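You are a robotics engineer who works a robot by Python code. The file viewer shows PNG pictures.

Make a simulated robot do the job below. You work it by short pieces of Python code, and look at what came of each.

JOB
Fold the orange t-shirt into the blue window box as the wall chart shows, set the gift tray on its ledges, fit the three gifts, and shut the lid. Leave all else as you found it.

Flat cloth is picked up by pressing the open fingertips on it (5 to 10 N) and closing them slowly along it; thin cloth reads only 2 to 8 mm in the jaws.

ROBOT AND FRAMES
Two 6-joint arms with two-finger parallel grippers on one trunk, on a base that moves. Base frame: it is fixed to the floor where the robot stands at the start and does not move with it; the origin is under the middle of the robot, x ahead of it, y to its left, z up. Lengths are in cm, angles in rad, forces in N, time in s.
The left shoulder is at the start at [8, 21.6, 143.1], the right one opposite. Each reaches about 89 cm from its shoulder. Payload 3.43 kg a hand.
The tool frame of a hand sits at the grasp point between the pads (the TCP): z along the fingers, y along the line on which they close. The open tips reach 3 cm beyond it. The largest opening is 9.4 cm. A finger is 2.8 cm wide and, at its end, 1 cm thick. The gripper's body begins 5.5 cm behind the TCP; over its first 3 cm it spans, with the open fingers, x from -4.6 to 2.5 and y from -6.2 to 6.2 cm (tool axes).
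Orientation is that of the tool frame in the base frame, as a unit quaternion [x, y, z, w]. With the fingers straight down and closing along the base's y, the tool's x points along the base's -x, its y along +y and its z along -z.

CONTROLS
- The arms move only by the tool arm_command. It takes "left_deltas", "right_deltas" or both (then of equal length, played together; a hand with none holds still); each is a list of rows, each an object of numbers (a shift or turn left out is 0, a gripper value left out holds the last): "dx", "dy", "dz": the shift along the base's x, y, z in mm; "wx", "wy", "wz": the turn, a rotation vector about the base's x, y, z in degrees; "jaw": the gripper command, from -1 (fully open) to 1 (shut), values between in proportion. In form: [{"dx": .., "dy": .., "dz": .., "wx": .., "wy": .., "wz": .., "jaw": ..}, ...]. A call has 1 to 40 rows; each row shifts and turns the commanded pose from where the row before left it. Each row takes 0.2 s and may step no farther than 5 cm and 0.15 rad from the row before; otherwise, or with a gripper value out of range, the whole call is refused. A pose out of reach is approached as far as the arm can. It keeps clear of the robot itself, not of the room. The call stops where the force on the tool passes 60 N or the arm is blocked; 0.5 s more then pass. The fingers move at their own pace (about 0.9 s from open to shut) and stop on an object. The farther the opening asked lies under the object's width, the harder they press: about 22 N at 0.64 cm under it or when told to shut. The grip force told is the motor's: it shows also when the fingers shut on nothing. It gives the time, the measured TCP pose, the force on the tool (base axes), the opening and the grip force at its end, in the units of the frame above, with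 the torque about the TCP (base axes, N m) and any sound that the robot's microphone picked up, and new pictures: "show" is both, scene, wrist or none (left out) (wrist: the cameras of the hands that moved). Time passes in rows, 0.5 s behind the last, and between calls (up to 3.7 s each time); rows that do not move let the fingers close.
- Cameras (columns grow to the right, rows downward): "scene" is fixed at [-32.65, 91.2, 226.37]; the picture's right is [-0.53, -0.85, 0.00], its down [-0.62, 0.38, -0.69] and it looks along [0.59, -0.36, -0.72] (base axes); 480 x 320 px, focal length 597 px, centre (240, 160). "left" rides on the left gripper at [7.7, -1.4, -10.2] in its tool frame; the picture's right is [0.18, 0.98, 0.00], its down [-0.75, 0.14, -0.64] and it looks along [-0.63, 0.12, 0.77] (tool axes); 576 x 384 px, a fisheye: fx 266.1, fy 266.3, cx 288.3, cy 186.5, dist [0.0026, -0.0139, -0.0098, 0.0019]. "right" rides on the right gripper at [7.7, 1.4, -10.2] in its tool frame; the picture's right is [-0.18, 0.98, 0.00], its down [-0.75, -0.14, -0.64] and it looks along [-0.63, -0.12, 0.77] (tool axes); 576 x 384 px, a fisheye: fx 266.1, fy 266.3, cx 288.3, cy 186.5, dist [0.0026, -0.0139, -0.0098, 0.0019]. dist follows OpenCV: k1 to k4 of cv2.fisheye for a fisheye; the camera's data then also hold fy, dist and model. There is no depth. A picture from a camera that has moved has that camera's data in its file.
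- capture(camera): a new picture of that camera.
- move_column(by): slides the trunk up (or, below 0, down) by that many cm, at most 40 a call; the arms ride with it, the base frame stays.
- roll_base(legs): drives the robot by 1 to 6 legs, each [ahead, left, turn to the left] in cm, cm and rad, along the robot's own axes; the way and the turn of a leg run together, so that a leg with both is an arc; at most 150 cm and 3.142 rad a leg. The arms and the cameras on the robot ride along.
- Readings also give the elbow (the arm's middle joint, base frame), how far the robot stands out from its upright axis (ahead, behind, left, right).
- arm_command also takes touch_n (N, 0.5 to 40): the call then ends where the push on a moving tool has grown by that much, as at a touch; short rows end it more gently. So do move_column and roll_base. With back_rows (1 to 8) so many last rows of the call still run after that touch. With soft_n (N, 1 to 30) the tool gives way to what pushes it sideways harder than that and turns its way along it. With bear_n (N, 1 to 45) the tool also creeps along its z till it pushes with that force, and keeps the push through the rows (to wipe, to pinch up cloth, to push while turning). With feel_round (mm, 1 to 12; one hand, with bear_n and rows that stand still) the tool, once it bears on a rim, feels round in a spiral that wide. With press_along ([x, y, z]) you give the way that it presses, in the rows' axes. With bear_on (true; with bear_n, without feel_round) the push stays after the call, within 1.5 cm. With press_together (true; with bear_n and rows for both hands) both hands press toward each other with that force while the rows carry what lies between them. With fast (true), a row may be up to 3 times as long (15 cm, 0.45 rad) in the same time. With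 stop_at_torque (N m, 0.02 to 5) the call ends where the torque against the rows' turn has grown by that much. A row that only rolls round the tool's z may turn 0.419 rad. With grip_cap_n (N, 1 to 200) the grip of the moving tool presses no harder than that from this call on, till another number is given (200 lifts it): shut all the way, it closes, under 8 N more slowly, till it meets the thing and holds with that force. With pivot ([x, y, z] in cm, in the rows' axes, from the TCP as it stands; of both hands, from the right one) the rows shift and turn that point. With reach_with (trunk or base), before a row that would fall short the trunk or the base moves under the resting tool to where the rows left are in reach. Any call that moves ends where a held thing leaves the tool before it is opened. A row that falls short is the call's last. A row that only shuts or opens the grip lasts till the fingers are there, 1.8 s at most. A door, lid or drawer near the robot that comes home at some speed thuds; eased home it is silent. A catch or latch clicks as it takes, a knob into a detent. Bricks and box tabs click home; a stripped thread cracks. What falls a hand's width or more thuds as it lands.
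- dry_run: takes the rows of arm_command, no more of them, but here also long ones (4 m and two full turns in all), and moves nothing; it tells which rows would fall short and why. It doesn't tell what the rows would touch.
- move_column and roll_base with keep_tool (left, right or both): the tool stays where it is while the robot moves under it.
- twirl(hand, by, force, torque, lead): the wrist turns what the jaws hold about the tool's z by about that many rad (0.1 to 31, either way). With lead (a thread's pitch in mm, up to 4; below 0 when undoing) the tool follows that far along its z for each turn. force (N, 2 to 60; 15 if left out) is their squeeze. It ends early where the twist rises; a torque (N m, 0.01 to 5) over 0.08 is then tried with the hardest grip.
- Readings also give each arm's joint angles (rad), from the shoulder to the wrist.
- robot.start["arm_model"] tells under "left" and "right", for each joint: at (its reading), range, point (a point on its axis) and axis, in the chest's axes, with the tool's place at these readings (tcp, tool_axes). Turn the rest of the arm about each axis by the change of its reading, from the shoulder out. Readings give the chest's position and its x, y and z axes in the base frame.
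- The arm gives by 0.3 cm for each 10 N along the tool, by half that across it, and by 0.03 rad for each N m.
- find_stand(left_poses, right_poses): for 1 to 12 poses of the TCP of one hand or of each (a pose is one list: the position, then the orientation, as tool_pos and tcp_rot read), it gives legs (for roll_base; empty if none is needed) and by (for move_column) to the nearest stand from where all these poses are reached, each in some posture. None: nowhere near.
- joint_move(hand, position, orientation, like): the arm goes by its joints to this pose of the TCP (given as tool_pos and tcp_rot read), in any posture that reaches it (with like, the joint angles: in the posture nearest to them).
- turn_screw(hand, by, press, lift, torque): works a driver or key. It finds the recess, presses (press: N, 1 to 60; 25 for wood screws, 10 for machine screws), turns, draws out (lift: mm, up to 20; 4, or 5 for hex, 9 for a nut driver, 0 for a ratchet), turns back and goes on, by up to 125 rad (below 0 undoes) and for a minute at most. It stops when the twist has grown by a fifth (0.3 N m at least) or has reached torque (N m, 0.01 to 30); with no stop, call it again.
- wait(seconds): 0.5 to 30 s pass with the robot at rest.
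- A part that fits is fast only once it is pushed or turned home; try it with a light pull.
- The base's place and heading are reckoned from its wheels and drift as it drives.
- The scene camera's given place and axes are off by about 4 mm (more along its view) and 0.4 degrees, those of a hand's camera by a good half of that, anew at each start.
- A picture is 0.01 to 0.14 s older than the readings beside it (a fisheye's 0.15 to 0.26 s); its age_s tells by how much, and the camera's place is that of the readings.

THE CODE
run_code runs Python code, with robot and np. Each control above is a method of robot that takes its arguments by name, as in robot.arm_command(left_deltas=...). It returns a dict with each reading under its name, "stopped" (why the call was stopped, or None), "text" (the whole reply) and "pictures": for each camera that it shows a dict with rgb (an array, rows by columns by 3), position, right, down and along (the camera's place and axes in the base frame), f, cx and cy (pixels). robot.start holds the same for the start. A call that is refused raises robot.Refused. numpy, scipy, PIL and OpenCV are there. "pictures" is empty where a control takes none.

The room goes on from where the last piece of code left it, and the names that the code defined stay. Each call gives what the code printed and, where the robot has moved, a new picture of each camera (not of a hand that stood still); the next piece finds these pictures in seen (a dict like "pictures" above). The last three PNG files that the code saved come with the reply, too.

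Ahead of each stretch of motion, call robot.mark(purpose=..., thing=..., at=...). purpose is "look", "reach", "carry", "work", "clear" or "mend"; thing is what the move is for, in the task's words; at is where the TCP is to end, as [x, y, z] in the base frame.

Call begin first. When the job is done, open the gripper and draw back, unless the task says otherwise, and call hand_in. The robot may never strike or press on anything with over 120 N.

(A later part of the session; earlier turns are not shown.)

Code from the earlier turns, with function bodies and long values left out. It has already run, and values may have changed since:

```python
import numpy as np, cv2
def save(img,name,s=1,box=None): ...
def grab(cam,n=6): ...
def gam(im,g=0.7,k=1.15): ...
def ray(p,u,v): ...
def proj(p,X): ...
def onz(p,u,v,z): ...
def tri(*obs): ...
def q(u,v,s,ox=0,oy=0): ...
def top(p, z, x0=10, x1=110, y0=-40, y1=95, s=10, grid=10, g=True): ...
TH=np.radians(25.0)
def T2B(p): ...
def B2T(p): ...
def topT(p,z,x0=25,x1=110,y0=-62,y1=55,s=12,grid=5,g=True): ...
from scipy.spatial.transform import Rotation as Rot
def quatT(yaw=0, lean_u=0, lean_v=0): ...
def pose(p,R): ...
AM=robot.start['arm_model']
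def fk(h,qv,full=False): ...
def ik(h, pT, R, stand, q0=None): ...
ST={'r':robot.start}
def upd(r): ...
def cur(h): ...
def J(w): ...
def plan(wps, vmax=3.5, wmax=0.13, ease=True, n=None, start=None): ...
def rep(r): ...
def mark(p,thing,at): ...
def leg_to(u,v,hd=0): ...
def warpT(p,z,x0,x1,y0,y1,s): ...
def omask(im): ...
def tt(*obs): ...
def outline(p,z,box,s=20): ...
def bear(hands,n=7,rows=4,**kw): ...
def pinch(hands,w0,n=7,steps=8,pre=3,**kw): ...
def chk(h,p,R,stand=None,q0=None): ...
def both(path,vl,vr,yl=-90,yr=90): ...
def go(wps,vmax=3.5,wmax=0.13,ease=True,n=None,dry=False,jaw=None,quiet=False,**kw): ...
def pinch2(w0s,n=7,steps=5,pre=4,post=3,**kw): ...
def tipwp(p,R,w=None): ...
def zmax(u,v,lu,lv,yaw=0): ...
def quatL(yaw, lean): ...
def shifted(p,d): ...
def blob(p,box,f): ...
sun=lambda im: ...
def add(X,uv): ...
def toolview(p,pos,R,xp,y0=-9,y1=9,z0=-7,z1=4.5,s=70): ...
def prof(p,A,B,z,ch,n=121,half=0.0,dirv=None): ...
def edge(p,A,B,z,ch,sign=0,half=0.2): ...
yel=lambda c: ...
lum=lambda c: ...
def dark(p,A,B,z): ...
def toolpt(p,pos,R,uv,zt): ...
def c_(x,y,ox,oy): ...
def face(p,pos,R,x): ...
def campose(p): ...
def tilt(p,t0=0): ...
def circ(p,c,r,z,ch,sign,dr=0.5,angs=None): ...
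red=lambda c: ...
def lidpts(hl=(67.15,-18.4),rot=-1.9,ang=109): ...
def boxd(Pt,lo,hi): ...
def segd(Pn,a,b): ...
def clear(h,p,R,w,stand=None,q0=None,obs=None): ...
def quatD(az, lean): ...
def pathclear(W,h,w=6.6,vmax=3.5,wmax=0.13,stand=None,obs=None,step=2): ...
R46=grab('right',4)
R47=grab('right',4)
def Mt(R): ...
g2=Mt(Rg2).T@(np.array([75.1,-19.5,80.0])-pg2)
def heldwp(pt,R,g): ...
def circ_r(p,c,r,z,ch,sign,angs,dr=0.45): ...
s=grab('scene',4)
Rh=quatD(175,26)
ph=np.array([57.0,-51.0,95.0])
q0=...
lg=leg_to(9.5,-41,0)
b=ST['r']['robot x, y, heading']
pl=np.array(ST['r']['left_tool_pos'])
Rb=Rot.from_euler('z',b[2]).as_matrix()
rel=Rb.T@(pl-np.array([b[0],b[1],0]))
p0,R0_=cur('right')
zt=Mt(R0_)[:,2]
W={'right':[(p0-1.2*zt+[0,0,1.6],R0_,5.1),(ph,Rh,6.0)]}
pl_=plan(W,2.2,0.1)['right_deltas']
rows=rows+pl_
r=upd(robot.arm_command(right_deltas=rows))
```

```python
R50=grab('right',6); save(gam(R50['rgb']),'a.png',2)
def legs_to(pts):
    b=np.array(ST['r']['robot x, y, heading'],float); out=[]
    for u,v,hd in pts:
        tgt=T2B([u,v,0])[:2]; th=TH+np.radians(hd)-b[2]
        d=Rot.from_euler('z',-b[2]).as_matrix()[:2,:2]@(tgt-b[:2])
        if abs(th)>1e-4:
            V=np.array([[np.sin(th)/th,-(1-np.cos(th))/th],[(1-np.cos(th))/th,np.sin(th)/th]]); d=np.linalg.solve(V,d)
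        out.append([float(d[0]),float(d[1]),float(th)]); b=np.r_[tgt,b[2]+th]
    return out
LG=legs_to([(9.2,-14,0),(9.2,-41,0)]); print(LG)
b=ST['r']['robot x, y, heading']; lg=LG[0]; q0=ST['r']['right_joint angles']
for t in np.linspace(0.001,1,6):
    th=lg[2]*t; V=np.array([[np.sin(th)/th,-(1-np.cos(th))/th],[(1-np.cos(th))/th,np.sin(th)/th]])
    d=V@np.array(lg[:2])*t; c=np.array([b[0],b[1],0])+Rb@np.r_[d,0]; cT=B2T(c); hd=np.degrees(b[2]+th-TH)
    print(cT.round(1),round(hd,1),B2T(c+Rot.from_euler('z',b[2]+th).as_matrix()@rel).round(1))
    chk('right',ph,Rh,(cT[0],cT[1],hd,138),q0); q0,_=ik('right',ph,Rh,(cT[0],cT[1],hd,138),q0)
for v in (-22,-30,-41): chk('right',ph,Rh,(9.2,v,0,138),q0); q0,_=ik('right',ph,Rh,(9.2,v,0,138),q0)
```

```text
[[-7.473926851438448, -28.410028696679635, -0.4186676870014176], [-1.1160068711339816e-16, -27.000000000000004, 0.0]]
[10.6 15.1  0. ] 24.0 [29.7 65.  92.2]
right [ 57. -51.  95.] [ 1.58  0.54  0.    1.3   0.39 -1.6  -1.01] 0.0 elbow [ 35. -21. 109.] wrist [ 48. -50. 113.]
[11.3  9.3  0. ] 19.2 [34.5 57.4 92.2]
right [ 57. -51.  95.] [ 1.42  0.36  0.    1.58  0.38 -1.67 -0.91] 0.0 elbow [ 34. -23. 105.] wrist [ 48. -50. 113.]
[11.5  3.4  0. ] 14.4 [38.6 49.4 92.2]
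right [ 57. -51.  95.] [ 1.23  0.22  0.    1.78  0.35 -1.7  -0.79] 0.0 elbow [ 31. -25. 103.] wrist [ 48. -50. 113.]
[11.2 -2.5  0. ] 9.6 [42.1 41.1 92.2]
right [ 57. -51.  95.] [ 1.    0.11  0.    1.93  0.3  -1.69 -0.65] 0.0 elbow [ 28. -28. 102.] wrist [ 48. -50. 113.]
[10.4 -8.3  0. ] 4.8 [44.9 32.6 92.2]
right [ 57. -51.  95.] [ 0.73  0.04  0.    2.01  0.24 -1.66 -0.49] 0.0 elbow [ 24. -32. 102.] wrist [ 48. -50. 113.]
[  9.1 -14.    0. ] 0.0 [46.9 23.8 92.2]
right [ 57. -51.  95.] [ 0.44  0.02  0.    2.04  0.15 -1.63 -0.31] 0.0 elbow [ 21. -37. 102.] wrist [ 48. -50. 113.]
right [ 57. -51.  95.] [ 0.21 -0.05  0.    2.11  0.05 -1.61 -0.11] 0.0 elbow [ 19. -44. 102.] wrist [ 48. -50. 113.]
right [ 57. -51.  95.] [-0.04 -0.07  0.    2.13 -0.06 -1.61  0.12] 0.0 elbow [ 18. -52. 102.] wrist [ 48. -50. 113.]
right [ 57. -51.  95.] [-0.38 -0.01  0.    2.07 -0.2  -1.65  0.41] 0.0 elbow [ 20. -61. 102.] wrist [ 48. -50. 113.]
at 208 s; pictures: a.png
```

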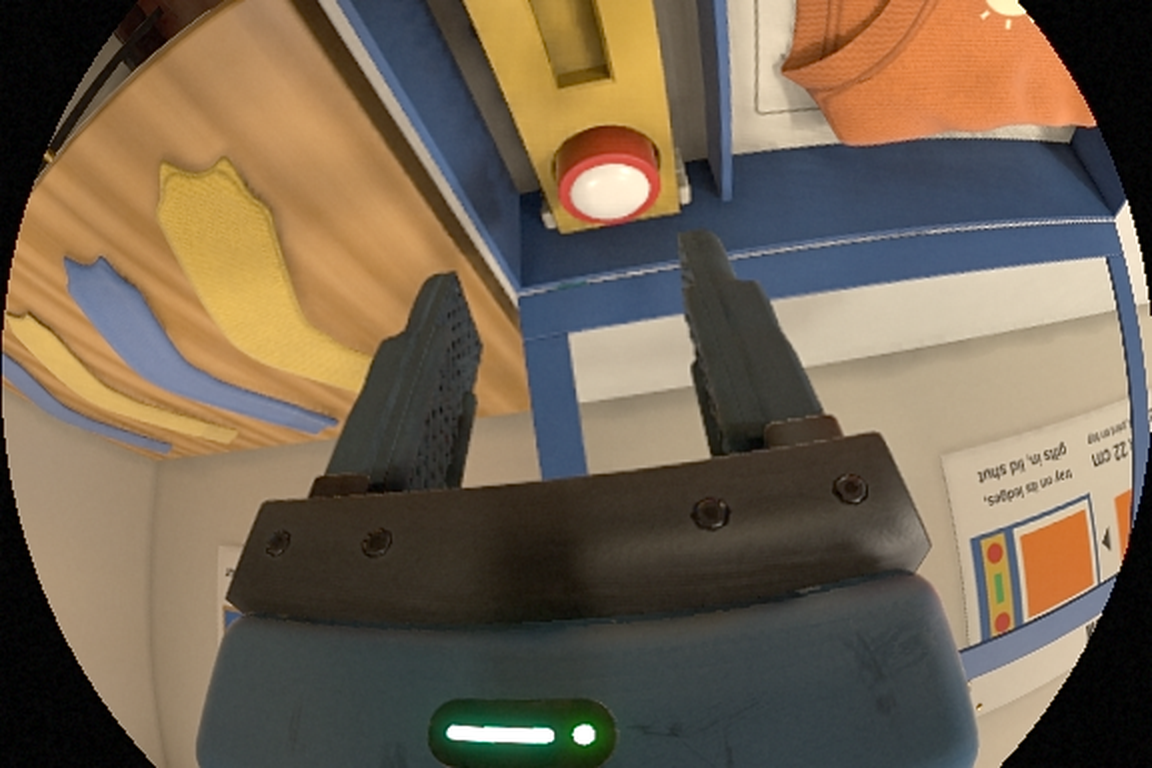

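```python
mark('reach','red gift',(46.9,-3.2,92.2))
r=upd(robot.roll_base(legs=LG,keep_tool='right')); rep(r)
b=r['robot x, y, heading']; bt=B2T([b[0],b[1],0]); STAND=(bt[0],bt[1],np.degrees(b[2]-TH),r['chest position'][2]); print(STAND)
robot.wait(seconds=0.5)
R51=grab('right',6); L51=grab('left',6); S51=grab('scene',4)
save(gam(R51['rgb']),'a.png',2); save(gam(L51['rgb']),'b.png',2); save(gam(S51['rgb']),'c.png',2.5)
```

```text
STOPPED stopped in leg 2: the robot was blocked (the scanner: something stands in the base's way); the commanded pose is now the measured one
left T [46.67  1.87 92.24] z [ 0.16  0.01 -0.99] y [-0.04  1.    0.  ] F [-1.7  2.  -0.7] w 5.97 g 0.1 q [ 0.55 -0.08  0.    2.12  0.09 -1.89 -0.5 ]
right T [ 57.34 -48.55  94.92] z [ 0.43 -0.04 -0.9 ] y [ 0.07  1.   -0.01] F [ 2.2 -1.6 -1.3] w 6.04 g 0.1 q [-0.31 -0.04  0.    2.1  -0.18 -1.65  0.35]
base T [ 10.  -36.6] 1.3 chest z 138.03 t 222.1 out [50.0, 40.0, 43.0, 35.0]
  > stops so far: 1
  > stopped in leg 2: the robot was blocked (the scanner: something stands in the base's way); the commanded pose is now the measured one
(np.float64(10.028957467479833), np.float64(-36.63040420355037), np.float64(1.298762796504787), 138.03)
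at 223 s; pictures: scene, right, left, a.png, b.png, c.png
```

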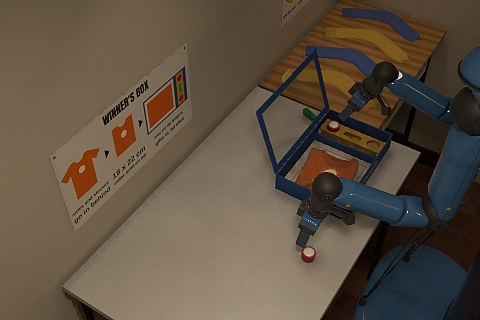

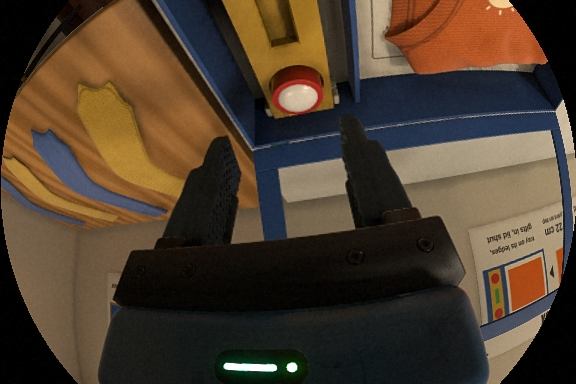

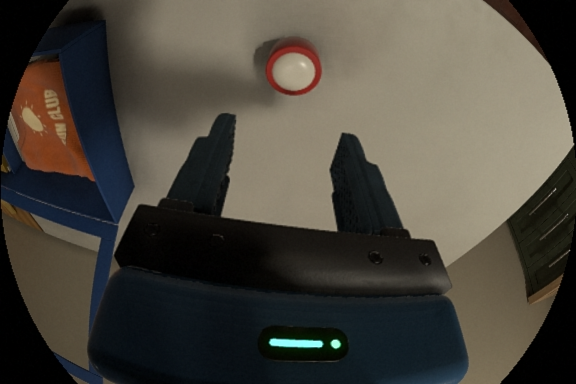

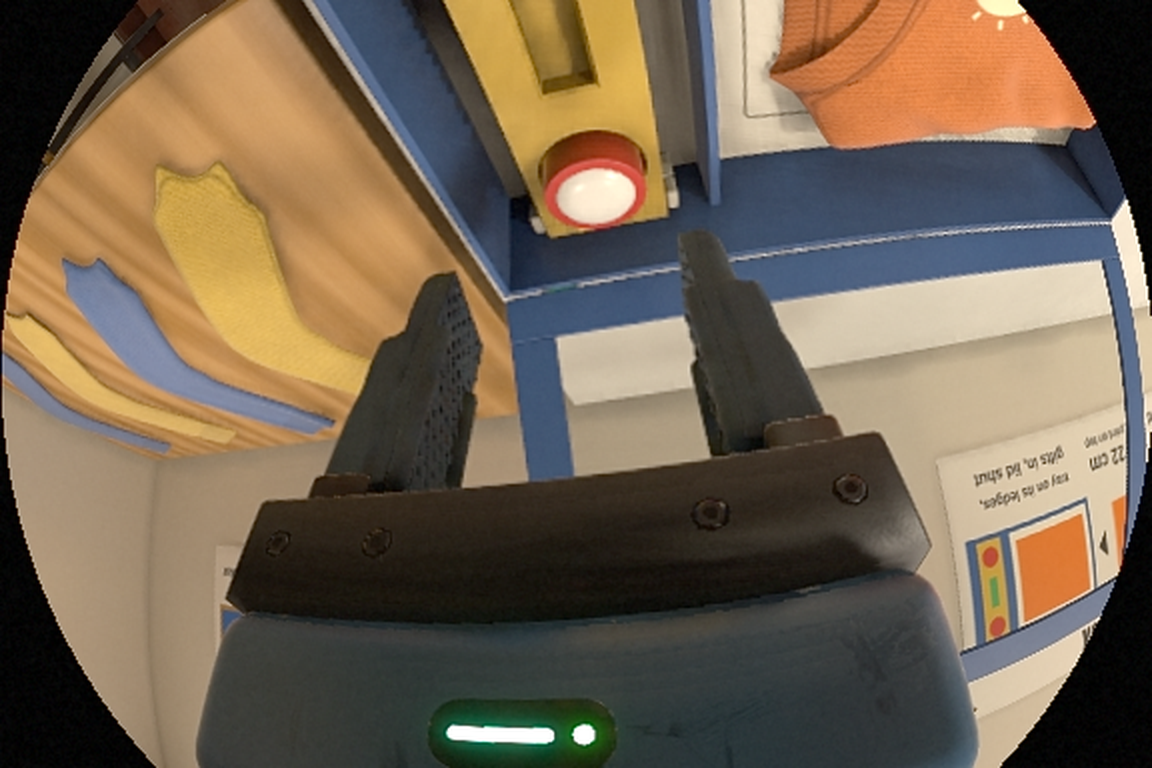

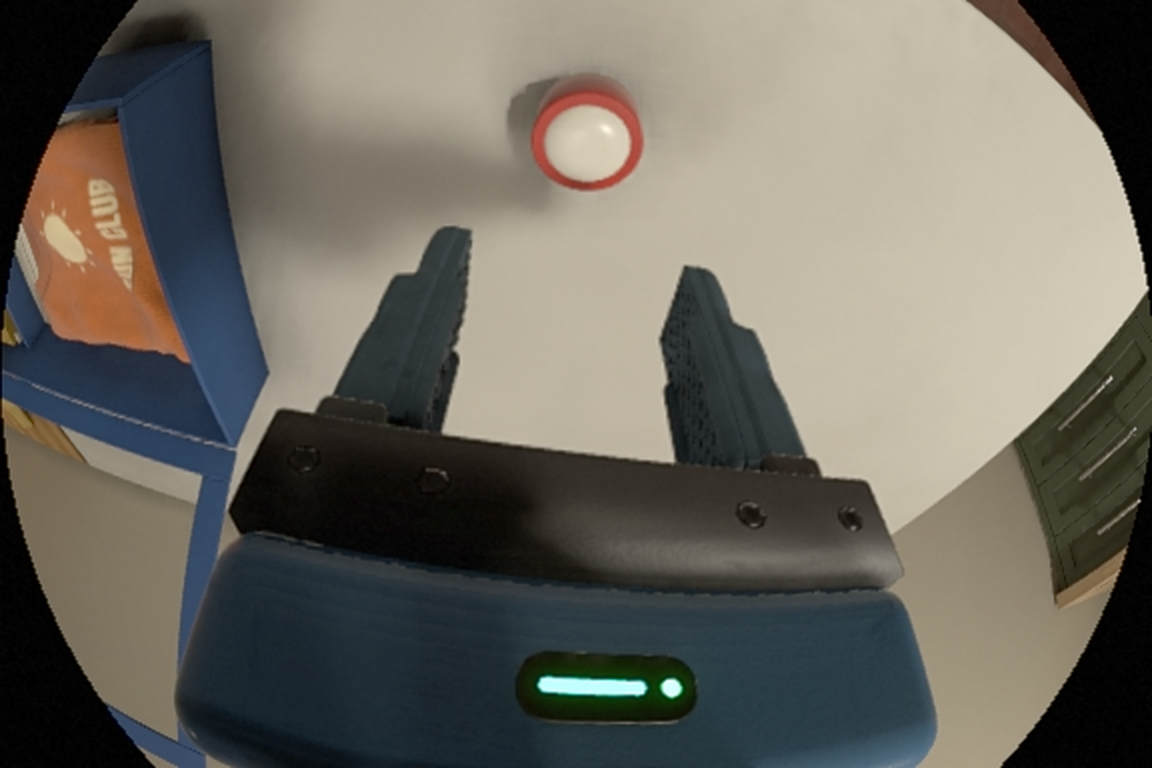

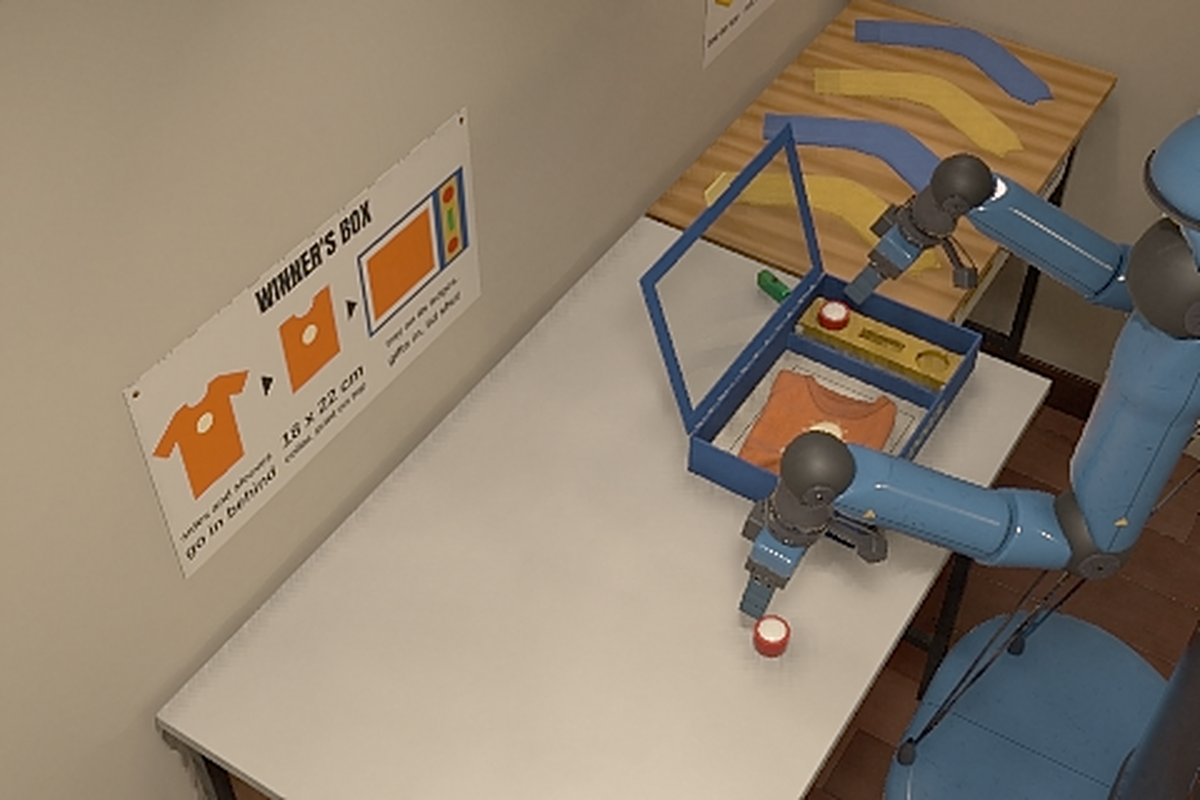

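```python
save(topT(R50,84.0,52,70,-58,-30,30,2),'a.png'); save(topT(R51,84.0,52,70,-58,-30,30,2),'b.png')
save(topT(L51,83.0,40,54,-6,8,50,1),'c.png')
d=np.abs(S51['rgb']-s['rgb']).mean(-1); print(d[250:310,55:130].mean(), d[140:220,262:300].mean())
```

```text
2.027574074074074 2.3262609649122803
at 223 s; pictures: a.png, b.png, c.png
```

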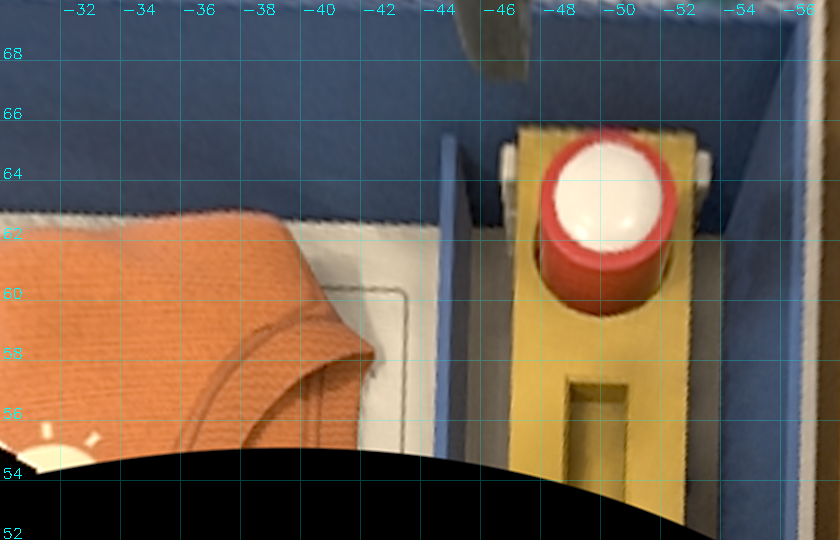

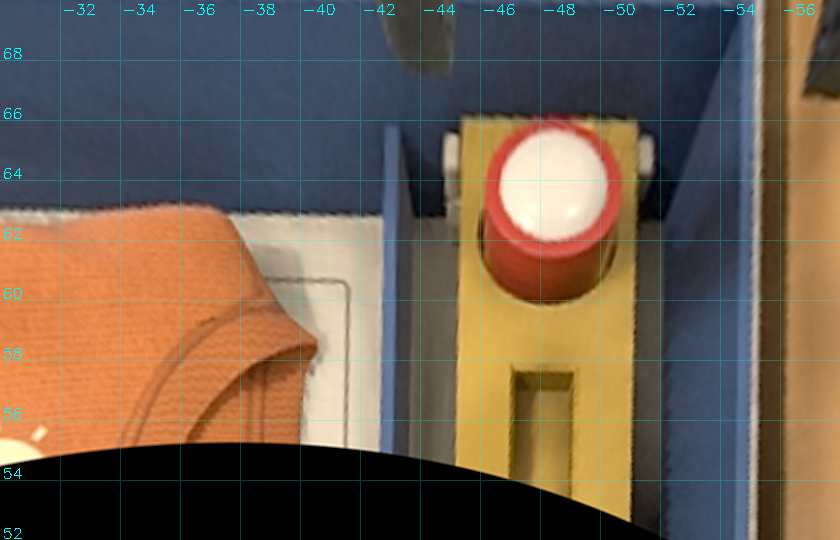

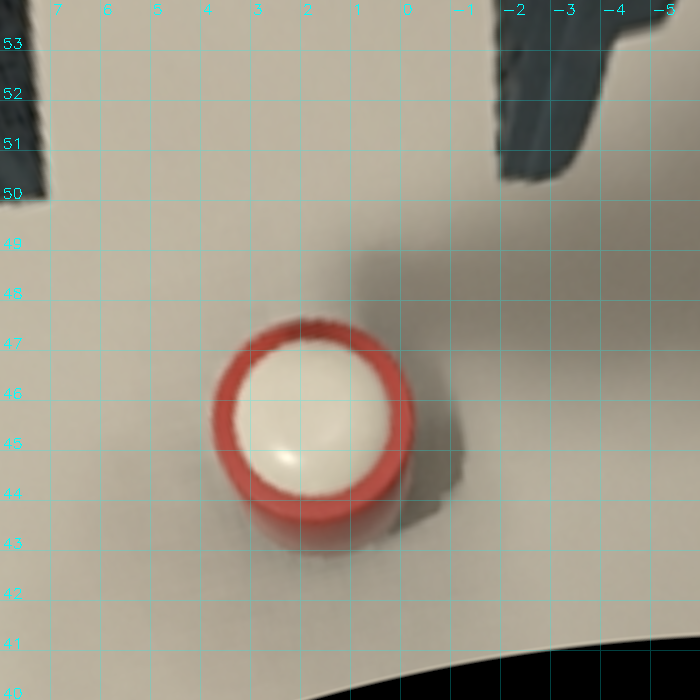

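```python
c1=circ(L51,(45.6,1.72),2.03,83.0,red,-1,angs=np.arange(-120,121,15)); print(c1)
for n_ in ['R45','R46','R47','R48','R49','R50','R51']: print(n_,B2T(np.array(globals()[n_]['position'])).round(1))
save(gam(R47['rgb']),'a.png',2); save(gam(R46['rgb']),'b.png',2)
save(gam(S51['rgb']),'c.png',10,(280,85,400,165))
```

```text
[45.55  1.71  2.02  0.01]
R45 [ 42.8 -45.2 104.4]
R46 [ 86.8 -10.1  96.3]
R47 [ 84.7 -11.9  91. ]
R48 [ 50.2 -45.5  96.6]
R49 [ 50.3 -45.6  93.7]
R50 [ 45.8 -48.6 100.8]
R51 [ 46.1 -46.2 100.7]
at 223 s; pictures: a.png, b.png, c.png
```

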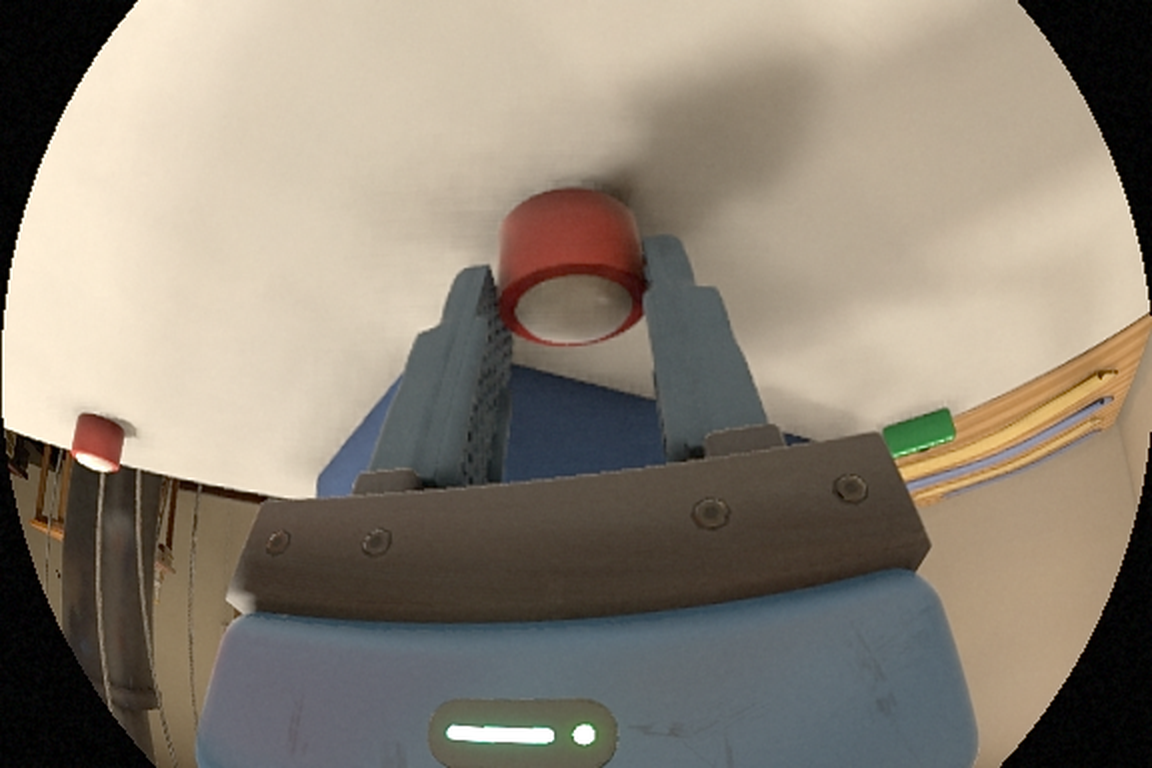

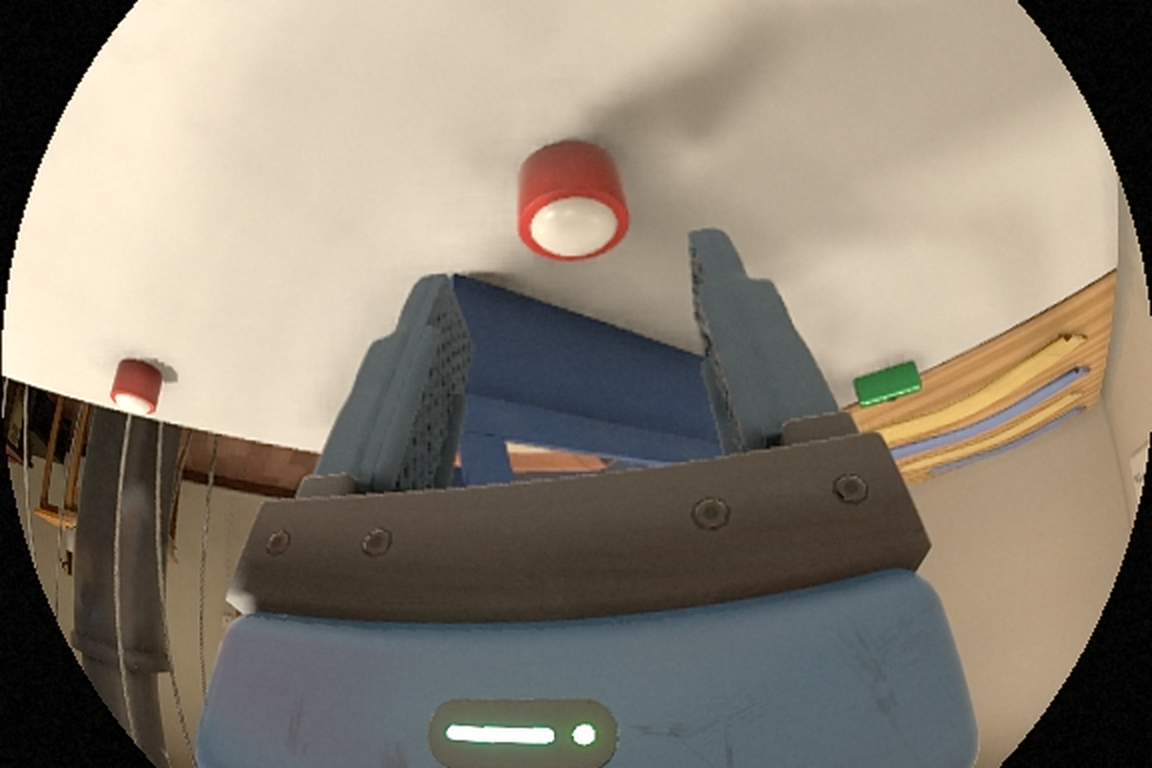

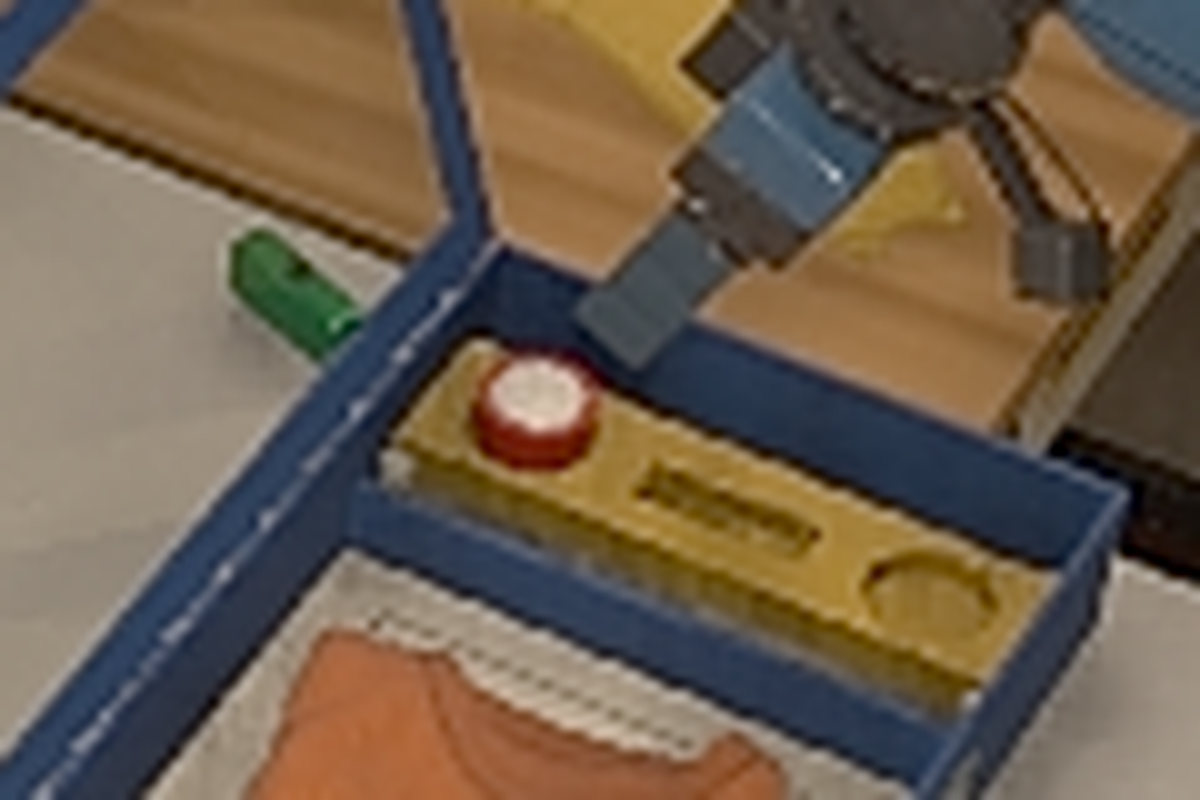

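```python
save(topT(R51,86.7,52,72,-58,-14,25,2),'a.png'); save(topT(L51,86.7,38,72,-30,-10,25,2),'b.png')
LID,WALL=lidpts((67.02,-16.48),-0.9,109)
def o2n(P):
    P=np.array(P,float); a=np.radians(1.0); M=np.array([[np.cos(a),-np.sin(a)],[np.sin(a),np.cos(a)]]); o=P.copy(); o[:2]=M@(P[:2]-[61.78,-50.06])+[62.2,-48.23]; return o
for px in [(856,380),(920,364),(858,405),(922,388)]:
    print(px,[o2n(B2T(onz(R46,*q(*px,2),z))).round(1) for z in (80,82.5)])
G=np.array([72.9,-51.7,82.0])
for az in (-40,-50,-60):
  for ln in (28,35,42):
    for cz in (118,123,128):
        R=quatD(az,ln); d,qq,e=clear('right',tipwp(G,R)[0],R,5,(STAND[0],STAND[1],STAND[2],cz),[0,0.8,0,0.7,-0.4,-1.8,2.2])
        if e<0.05: print(az,ln,cz,d,qq)
```

```text
(856, 380) [array([ 70.8, -51.6,  80. ]), array([ 73.2, -44.8,  82.5])]
(920, 364) [array([ 76.2, -55.1,  80. ]), array([ 77.8, -47.8,  82.5])]
(858, 405) [array([ 67.7, -58.4,  80. ]), array([ 70.6, -50.7,  82.5])]
(922, 388) [array([ 74. , -62.3,  80. ]), array([ 75.9, -53.9,  82.5])]
at 223 s; pictures: a.png, b.png
```

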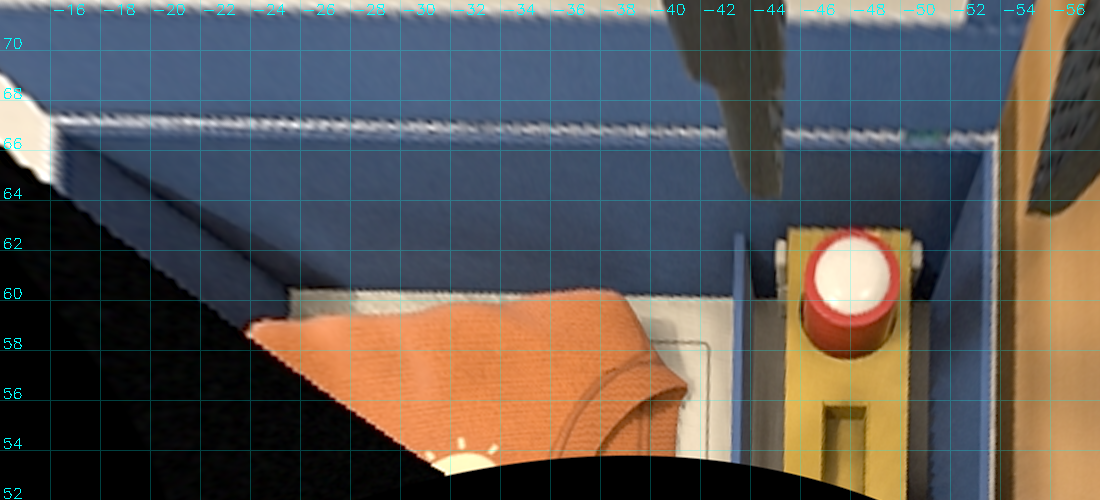

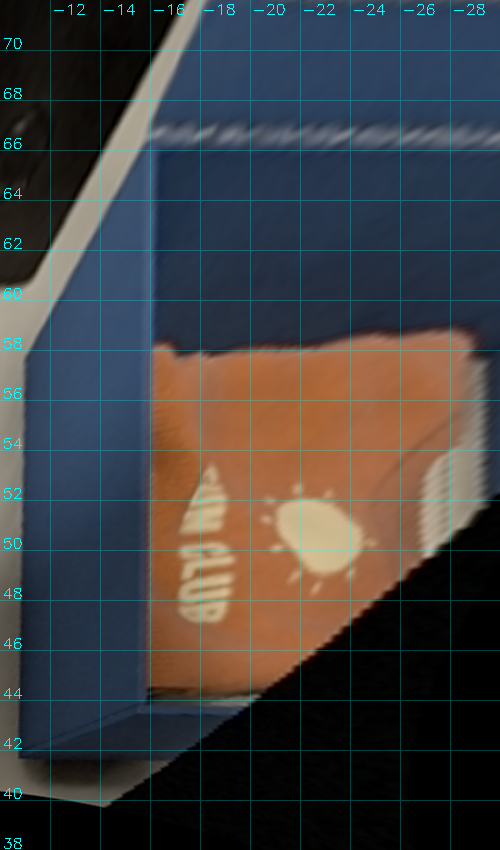

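```python
print(AM['right'])
for az in (-40,-50,-60):
  for ln in (28,35):
    for cz in (116,121,126):
        R=quatD(az,ln); best=None
        for q0 in ([0,0.8,0,0.7,-0.4,-1.8,2.2],[0,0.8,0,0.7,0.4,-1.8,-2.2],[0,0.8,0,0.7,2.7,1.8,0.5],[0,0.8,0,0.7,-2.7,1.8,-0.5]):
            d,qq,e=clear('right',tipwp(G,R)[0],R,5,(STAND[0],STAND[1],STAND[2],cz),q0)
            if best is None or e<best[2]-0.01: best=(d,qq,e)
        print(az,ln,cz,*best)
```

```text
{'at': [0.35116, 0.46112, 0.0, 1.2535, 0.00017, -1.71461, -0.34854], 'range': [[-1.8675, 1.8675], [-1.15192, 2.16421], [0.0, 0.0], [0.03491, 2.56563], [-2.86234, 2.86234], [-2.00713, 2.00713], [-3.00197, 3.00197]], 'point': [[7.97, -21.56, 10.21], [7.97, -21.56, 0.02], [12.51, -23.23, -9.71], [26.23, -28.25, -30.79], [36.17, -31.89, -32.99], [56.24, -39.24, -29.89], [56.24, -39.24, -36.89]], 'axis': [[0.0002, 0.0, -1.0], [-0.344, -0.939, -0.0001], [0.0, 0.0, 0.0], [-0.344, -0.939, -0.0001], [0.9293, -0.3404, 0.1435], [-0.3439, -0.939, -0.0003], [0.0002, 0.0002, -1.0]], 'slides': [False, False, False, False, False, False, False], 'tcp': [56.24, -39.24, -50.39], 'tool_axes': [[-1.0, 0.0025, -0.0002], [0.0025, 1.0, 0.0002], [0.0002, 0.0002, -1.0]]}
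-40 28 116 {'fing': 3.0, 'body': 2.2, 'cam': 9.4, 'wrist': 4.3, 'fore': 0.3} [ 0.03  1.14  0.    0.45  0.33 -2.01 -2.38] 3.13
-40 28 121 {'fing': 3.0, 'body': 2.2, 'cam': 9.4, 'wrist': 4.3, 'fore': 0.4} [ 0.03  0.98  0.    0.65  0.34 -2.01 -2.37] 1.23
-40 28 126 {'fing': 3.0, 'body': 2.2, 'cam': 9.4, 'wrist': 4.3, 'fore': 0.4} [ 0.04  0.93  0.    0.62  0.32 -1.92 -2.4 ] 0.0
-40 35 116 {'fing': 3.0, 'body': 3.4, 'cam': 10.8, 'wrist': 6.1, 'fore': 1.6} [ 0.06  1.2   0.    0.31  0.4  -2.01 -2.41] 1.59
-40 35 121 {'fing': 3.0, 'body': 3.4, 'cam': 10.8, 'wrist': 6.1, 'fore': 1.7} [ 0.06  1.05  0.    0.49  0.4  -2.01 -2.4 ] 0.05
-40 35 126 {'fing': 3.0, 'body': 3.4, 'cam': 10.8, 'wrist': 6.1, 'fore': 1.7} [ 0.06  1.1   0.    0.22  0.37 -1.8  -2.48] 0.78
-50 28 116 {'fing': 2.6, 'body': 1.5, 'cam': 8.8, 'wrist': 3.9, 'fore': 1.4} [ 0.05  1.07  0.    0.6   0.4  -2.01 -2.2 ] 3.78
-50 28 121 {'fing': 2.6, 'body': 1.5, 'cam': 8.8, 'wrist': 3.9, 'fore': 1.5} [ 0.06  0.91  0.    0.79  0.4  -2.01 -2.19] 1.48
-50 28 126 {'fing': 2.6, 'body': 1.5, 'cam': 8.8, 'wrist': 3.9, 'fore': 1.6} [ 0.06  0.85  0.    0.77  0.38 -1.94 -2.22] 0.0
-50 35 116 {'fing': 2.7, 'body': 2.6, 'cam': 10.1, 'wrist': 5.7, 'fore': 3.0} [ 0.08  1.13  0.    0.44  0.48 -2.01 -2.23] 2.64
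-50 35 121 {'fing': 2.7, 'body': 2.6, 'cam': 10.1, 'wrist': 5.7, 'fore': 3.1} [ 0.09  0.97  0.    0.63  0.48 -2.01 -2.22] 0.7
-50 35 126 {'fing': 2.7, 'body': 2.6, 'cam': 10.1, 'wrist': 5.7, 'fore': 3.2} [ 0.09  0.98  0.    0.47  0.45 -1.87 -2.29] 0.0
-60 28 116 {'fing': 2.4, 'body': 0.7, 'cam': 8.0, 'wrist': 3.4, 'fore': 2.4} [ 0.07  0.95  0.    0.82  0.47 -2.01 -1.99] 4.09
-60 28 121 {'fing': 2.4, 'body': 0.7, 'cam': 8.0, 'wrist': 3.4, 'fore': 2.5} [ 0.08  0.82  0.    0.95  0.46 -2.01 -2.  ] 1.39
-60 28 126 {'fing': 2.4, 'body': 0.7, 'cam': 8.0, 'wrist': 3.4, 'fore': 2.6} [ 0.08  0.78  0.    0.91  0.43 -1.94 -2.04] 0.0
-60 35 116 {'fing': 2.4, 'body': 1.8, 'cam': 9.3, 'wrist': 5.1, 'fore': 4.1} [ 0.11  1.01  0.    0.66  0.56 -2.01 -2.03] 3.42
-60 35 121 {'fing': 2.4, 'body': 1.8, 'cam': 9.3, 'wrist': 5.1, 'fore': 4.3} [ 0.11  0.87  0.    0.82  0.55 -2.01 -2.02] 0.95
-60 35 126 {'fing': 2.4, 'body': 1.8, 'cam': 9.3, 'wrist': 5.1, 'fore': 4.4} [ 0.11  0.85  0.    0.73  0.52 -1.91 -2.09] 0.0
at 223 s; pictures: none, as the robot has not moved
```

```python
Rg1=quatD(179,18); tipg=np.array([45.62,1.71,81.9])
pg=tipwp(tipg,Rg1)[0]; mark('reach','red gift',pg)
W={'left':[tipwp(tipg+[0,0,3.0],Rg1,6.0),tipwp(tipg,Rg1,6.0)]}
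r=go(W,vmax=1.8,wmax=0.06)
robot.wait(seconds=0.5); L52=grab('left',4)
print(circ(L52,(45.6,1.72),2.03,83.0,red,-1,angs=np.arange(-60,61,10)))
save(gam(L52['rgb']),'a.png',2)
```

```text
left T [44.65  1.7  84.74] z [ 0.31 -0.01 -0.95] y [ 0.02  1.   -0.01] F [-0.3  1.7  0.1] w 5.97 g 0.1 q [ 0.66 -0.24  0.    2.    0.21 -1.52 -0.69]
right T [ 57.34 -48.56  94.93] z [ 0.43 -0.04 -0.9 ] y [ 0.07  1.   -0.01] F [ 2.2 -1.6 -1.4] w 6.04 g 0.1 q [-0.31 -0.04  0.    2.1  -0.18 -1.65  0.35]
base T [ 10.  -36.6] 1.3 chest z 138.03 t 224.4 out [50.0, 40.0, 44.0, 35.0]
  > left joints allow a turn about the tool's z of: [2.269, -3.665]
  > stops so far: 1
[45.37  1.76  1.82  0.01]
at 225 s; pictures: scene, left, a.png
```

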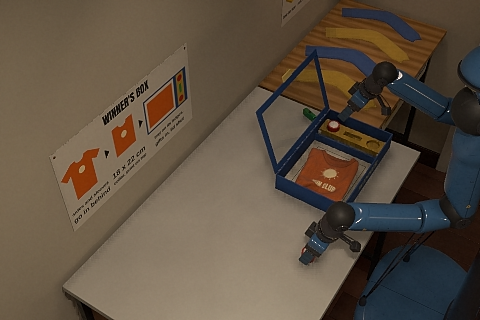

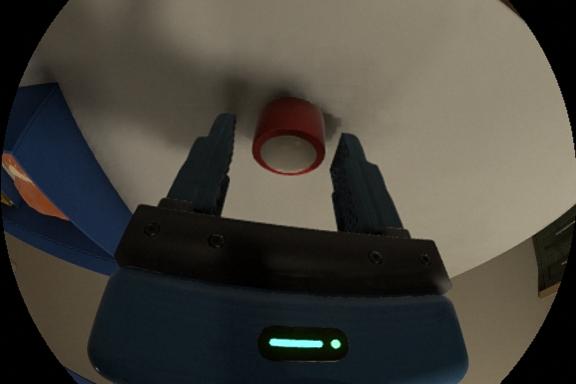

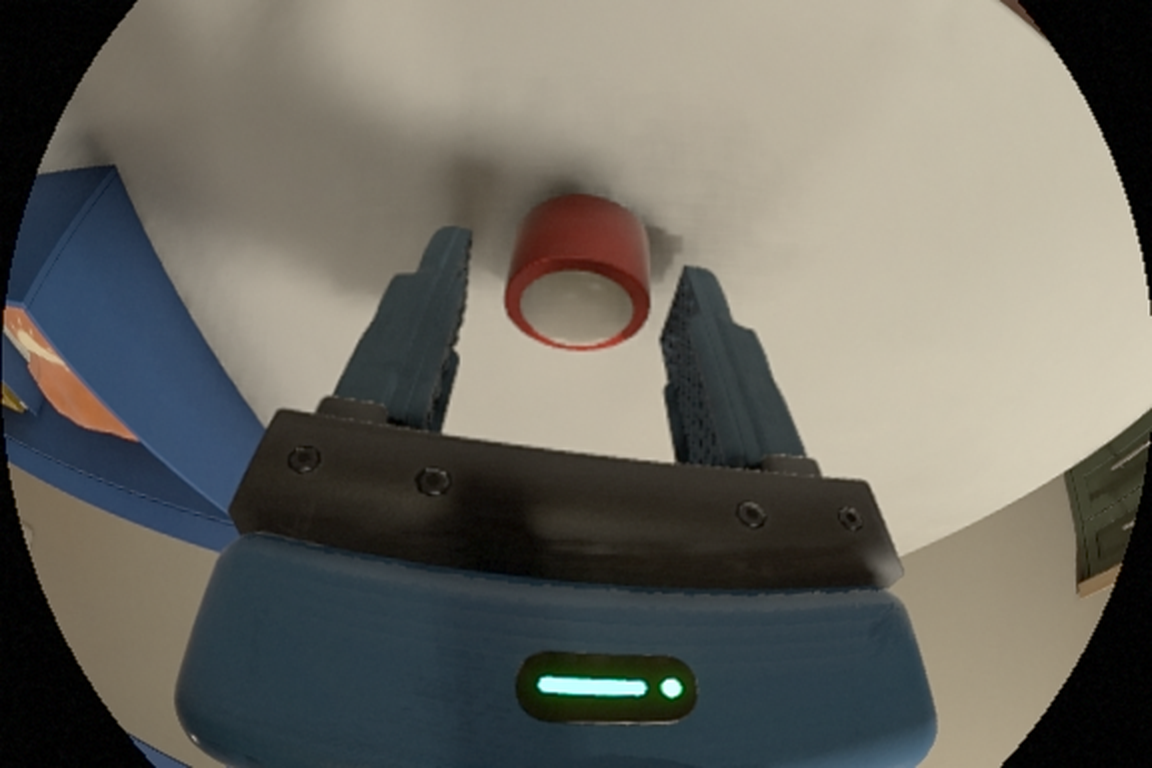

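```python
r=upd(robot.arm_command(left_deltas=[dict(jaw=J(3.0)),dict(jaw=J(3.0))],grip_cap_n=18)); rep(r)
L53=grab('left',6); save(topT(L53,83.0,41,51,-4,7,60,1),'a.png')
print(circ_r(L53,(45.6,1.72),2.03,83.0,red,-1,np.r_[np.arange(-70,-29,10),np.arange(30,71,10)],dr=0.25))
print('white',circ(L53,(45.6,1.72),1.58,83.05,red,1,dr=0.25), circ(L51,(45.6,1.72),1.58,83.05,red,1,dr=0.25))
print('foot',circ_r(L53,(45.6,1.72),2.0,80.1,red,-1,np.arange(130,231,10),dr=0.4))
```

```text
left T [44.7   1.72 84.8 ] z [ 0.31 -0.01 -0.95] y [ 0.02  1.   -0.01] F [0.8 1.9 1. ] w 4.07 g 18.1 q [ 0.66 -0.24  0.    2.    0.21 -1.52 -0.68]
right T [ 57.34 -48.56  94.92] z [ 0.43 -0.04 -0.9 ] y [ 0.07  1.   -0.01] F [ 2.1 -1.6 -1.3] w 6.04 g 0.0 q [-0.31 -0.04  0.    2.1  -0.18 -1.65  0.35]
base T [ 10.  -36.6] 1.3 chest z 138.03 t 226.5 out [50.0, 40.0, 44.0, 35.0]
  > left joints allow a turn about the tool's z of: [2.269, -3.665]
  > stops so far: 1
(array([45.12,  1.65]), array([0.01, 0.  , 0.01, 0.  , 0.03, 0.  , 0.  , 0.02, 0.04, 0.07]))
white [45.3   1.59  1.58  0.04] [45.61  1.76  1.59  0.01]
foot (array([45.67,  1.61]), array([0.01, 0.01, 0.01, 0.  , 0.  , 0.  , 0.01, 0.  , 0.01, 0.01, 0.  ]))
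at 227 s; pictures: scene, left, a.png
```

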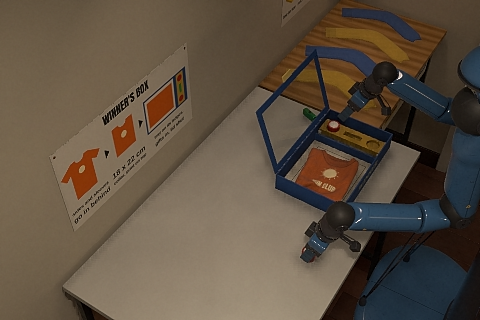

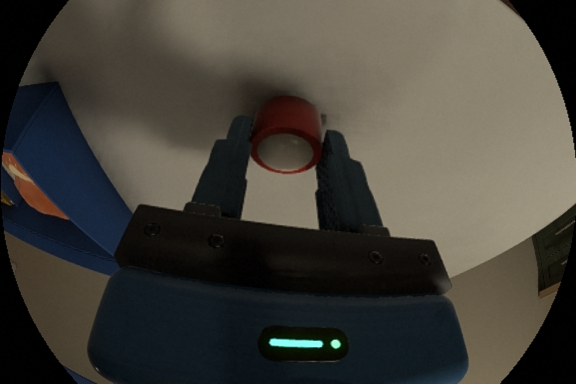

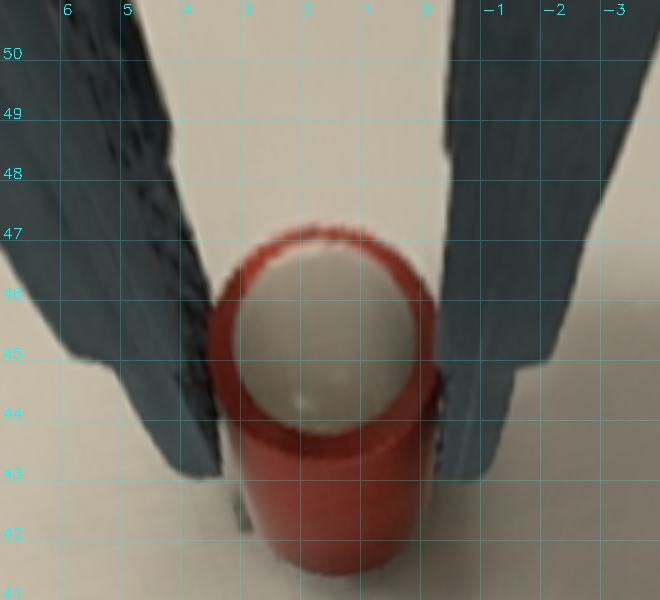

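```python
pl0,Rl0=cur('left'); g1=Mt(Rl0).T@(np.array([45.7,1.61,80.0])-pl0); print(g1)
PN=np.array([47.14,-48.01,82.75])
Rv=quatD(-75,35)
WL=[heldwp((45.7,0.5,85.5),Rl0,g1),heldwp((46.2,-11,90.0),Rl0,g1),heldwp((47.0,-36,90.5),Rl0,g1),heldwp((47.14,-48.0,88.0),Rl0,g1)]
WR=[tipwp((58.5,-51,93.5),quatD(183,27)),tipwp((59,-57,96),quatD(205,29)),tipwp((64,-63,98.5),quatD(250,33)),tipwp((72.5,-60.5,99),Rv)]
W={'left':WL,'right':WR}
pathclear(W,'right',6.0,4.0,0.13,step=1); pathclear(W,'left',4.1,4.0,0.13,step=1)
go(W,vmax=4.0,dry=True)
print(clear('right',*WR[-1][:2],6,None,[0,0.8,0,0.7,0.4,-1.8,-2.2]))
st2=(STAND[0],STAND[1],STAND[2],125.5)
print(clear('right',WR[-1][0]-[0,0,12.5],Rv,6,st2,[0,0.8,0,0.7,0.4,-1.8,-2.2]))
```

```text
[ 0.52 -0.06  4.88]
18 rows; least clearance {'fing': (5.3, 0), 'body': (7.2, 17), 'cam': (12.4, 0), 'wrist': (11.2, 17), 'fore': (15.4, 17)}
18 rows; least clearance {'fing': (3.4, 17), 'body': (10.5, 17), 'cam': (13.7, 17), 'wrist': (13.9, 17), 'fore': (19.3, 17)}
18 rows right hand would fall short: row 12, 13, 14, 15 (row 12: joint 5 at its end (1 is at the shoulder); short by 0.5 cm and 0.052 rad; the last pose is in reach with the trunk moved by 5.0 cm; with reach_with the robot looks for a place from which the rows are in reach)
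({'fing': 6.3, 'body': 7.2, 'cam': 14.9, 'wrist': 11.2, 'fore': 15.4}, array([ 0.28,  0.79,  0.  ,  0.96,  0.59, -2.01, -1.9 ]), 1.31)
({'fing': 6.9, 'body': 8.3, 'cam': 15.8, 'wrist': 11.5, 'fore': 13.5}, array([ 0.28,  0.79,  0.  ,  0.96,  0.59, -2.01, -1.9 ]), 1.33)
at 227 s; pictures: scene
```

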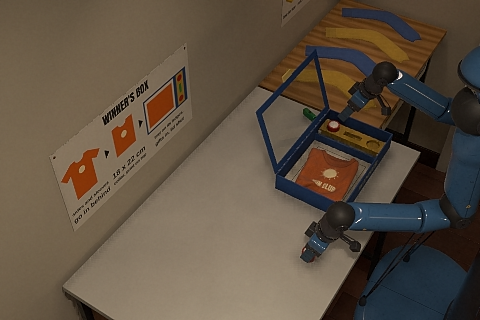

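```python
Rv=quatD(-85,35)
WR=[tipwp((58.5,-51,93.0),quatD(183,27)),tipwp((59.5,-56,94.5),quatD(205,30)),tipwp((65,-61.5,96),quatD(245,34)),tipwp((72.5,-59.5,97.5),Rv)]
W={'left':WL,'right':WR}
pathclear(W,'right',6.0,4.0,0.13,step=1)
go(W,vmax=4.0,dry=True)
for w_ in WR: chk('right',w_[0],w_[1],None,[0,0.8,0,0.7,0.4,-1.8,-1.0])
print(clear('right',WR[-1][0]-[0,0,12.5],Rv,6,st2,[0,0.8,0,0.7,0.4,-1.8,-2.2]))
```

```text
17 rows; least clearance {'fing': (5.0, 16), 'body': (6.7, 16), 'cam': (12.2, 0), 'wrist': (10.3, 16), 'fore': (15.3, 16)}
17 rows every row is in reach
right [ 57.1 -51.1  95.7] [-0.19 -0.09  0.    2.17 -0.07 -1.62  0.14] 0.0 elbow [ 19. -58. 102.] wrist [ 48. -52. 114.]
right [ 58.1 -56.6  97.1] [ 0.12 -0.06  0.    2.18  0.26 -1.65 -0.45] 0.0 elbow [ 20. -58. 102.] wrist [ 49. -61. 115.]
right [ 64.3 -63.   98.5] [ 0.38  0.29  0.    1.76  0.63 -1.92 -1.23] 0.0 elbow [ 31. -63. 104.] wrist [ 59. -73. 115.]
right [ 72.6 -61.2 100. ] [ 0.29  0.67  0.    1.16  0.63 -1.99 -1.71] 0.0 elbow [ 43. -65. 112.] wrist [ 74. -73. 117.]
({'fing': 5.4, 'body': 7.2, 'cam': 14.6, 'wrist': 10.6, 'fore': 12.6}, array([ 0.29,  0.68,  0.  ,  1.16,  0.63, -1.99, -1.71]), 0.0)
at 227 s; pictures: scene
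```

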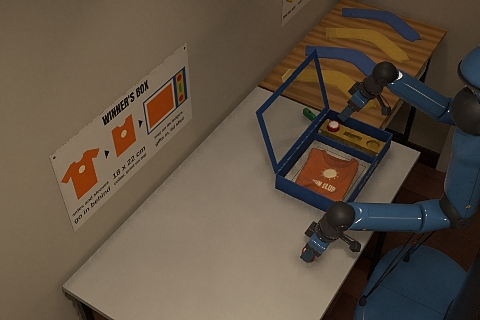

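```python
mark('carry','red gift',WL[-1][0])
r=go(W,vmax=4.0)
robot.wait(seconds=0.5); L54=grab('left',6); R54=grab('right',6)
save(gam(L54['rgb']),'a.png',2); save(gam(R54['rgb']),'b.png',2); save(topT(L54,84.0,41,60,-55,-41,45,1),'c.png')
```

```text
left T [ 46.16 -47.94  92.81] z [ 0.31 -0.01 -0.95] y [ 0.02  1.   -0.  ] F [-0.4  1.4 -1.7] w 4.07 g 17.9 q [-0.99  0.15  0.    1.84 -0.26 -1.79  0.87]
right T [ 72.64 -61.23 100.02] z [-0.05  0.57 -0.82] y [-1.   -0.09  0.  ] F [-2.  -0.6 -1.7] w 6.04 g 0.0 q [ 0.28  0.68  0.    1.15  0.63 -1.98 -1.7 ]
base T [ 10.  -36.6] 1.3 chest z 138.03 t 230.5 out [68.0, 40.0, 37.0, 43.0]
  > left joints allow a turn about the tool's z of: [3.84, -2.094]
  > right joints allow a turn about the tool's z of: [4.712, -1.222]
  > stops so far: 1
at 231 s; pictures: scene, right, left, a.png, b.png, c.png
```

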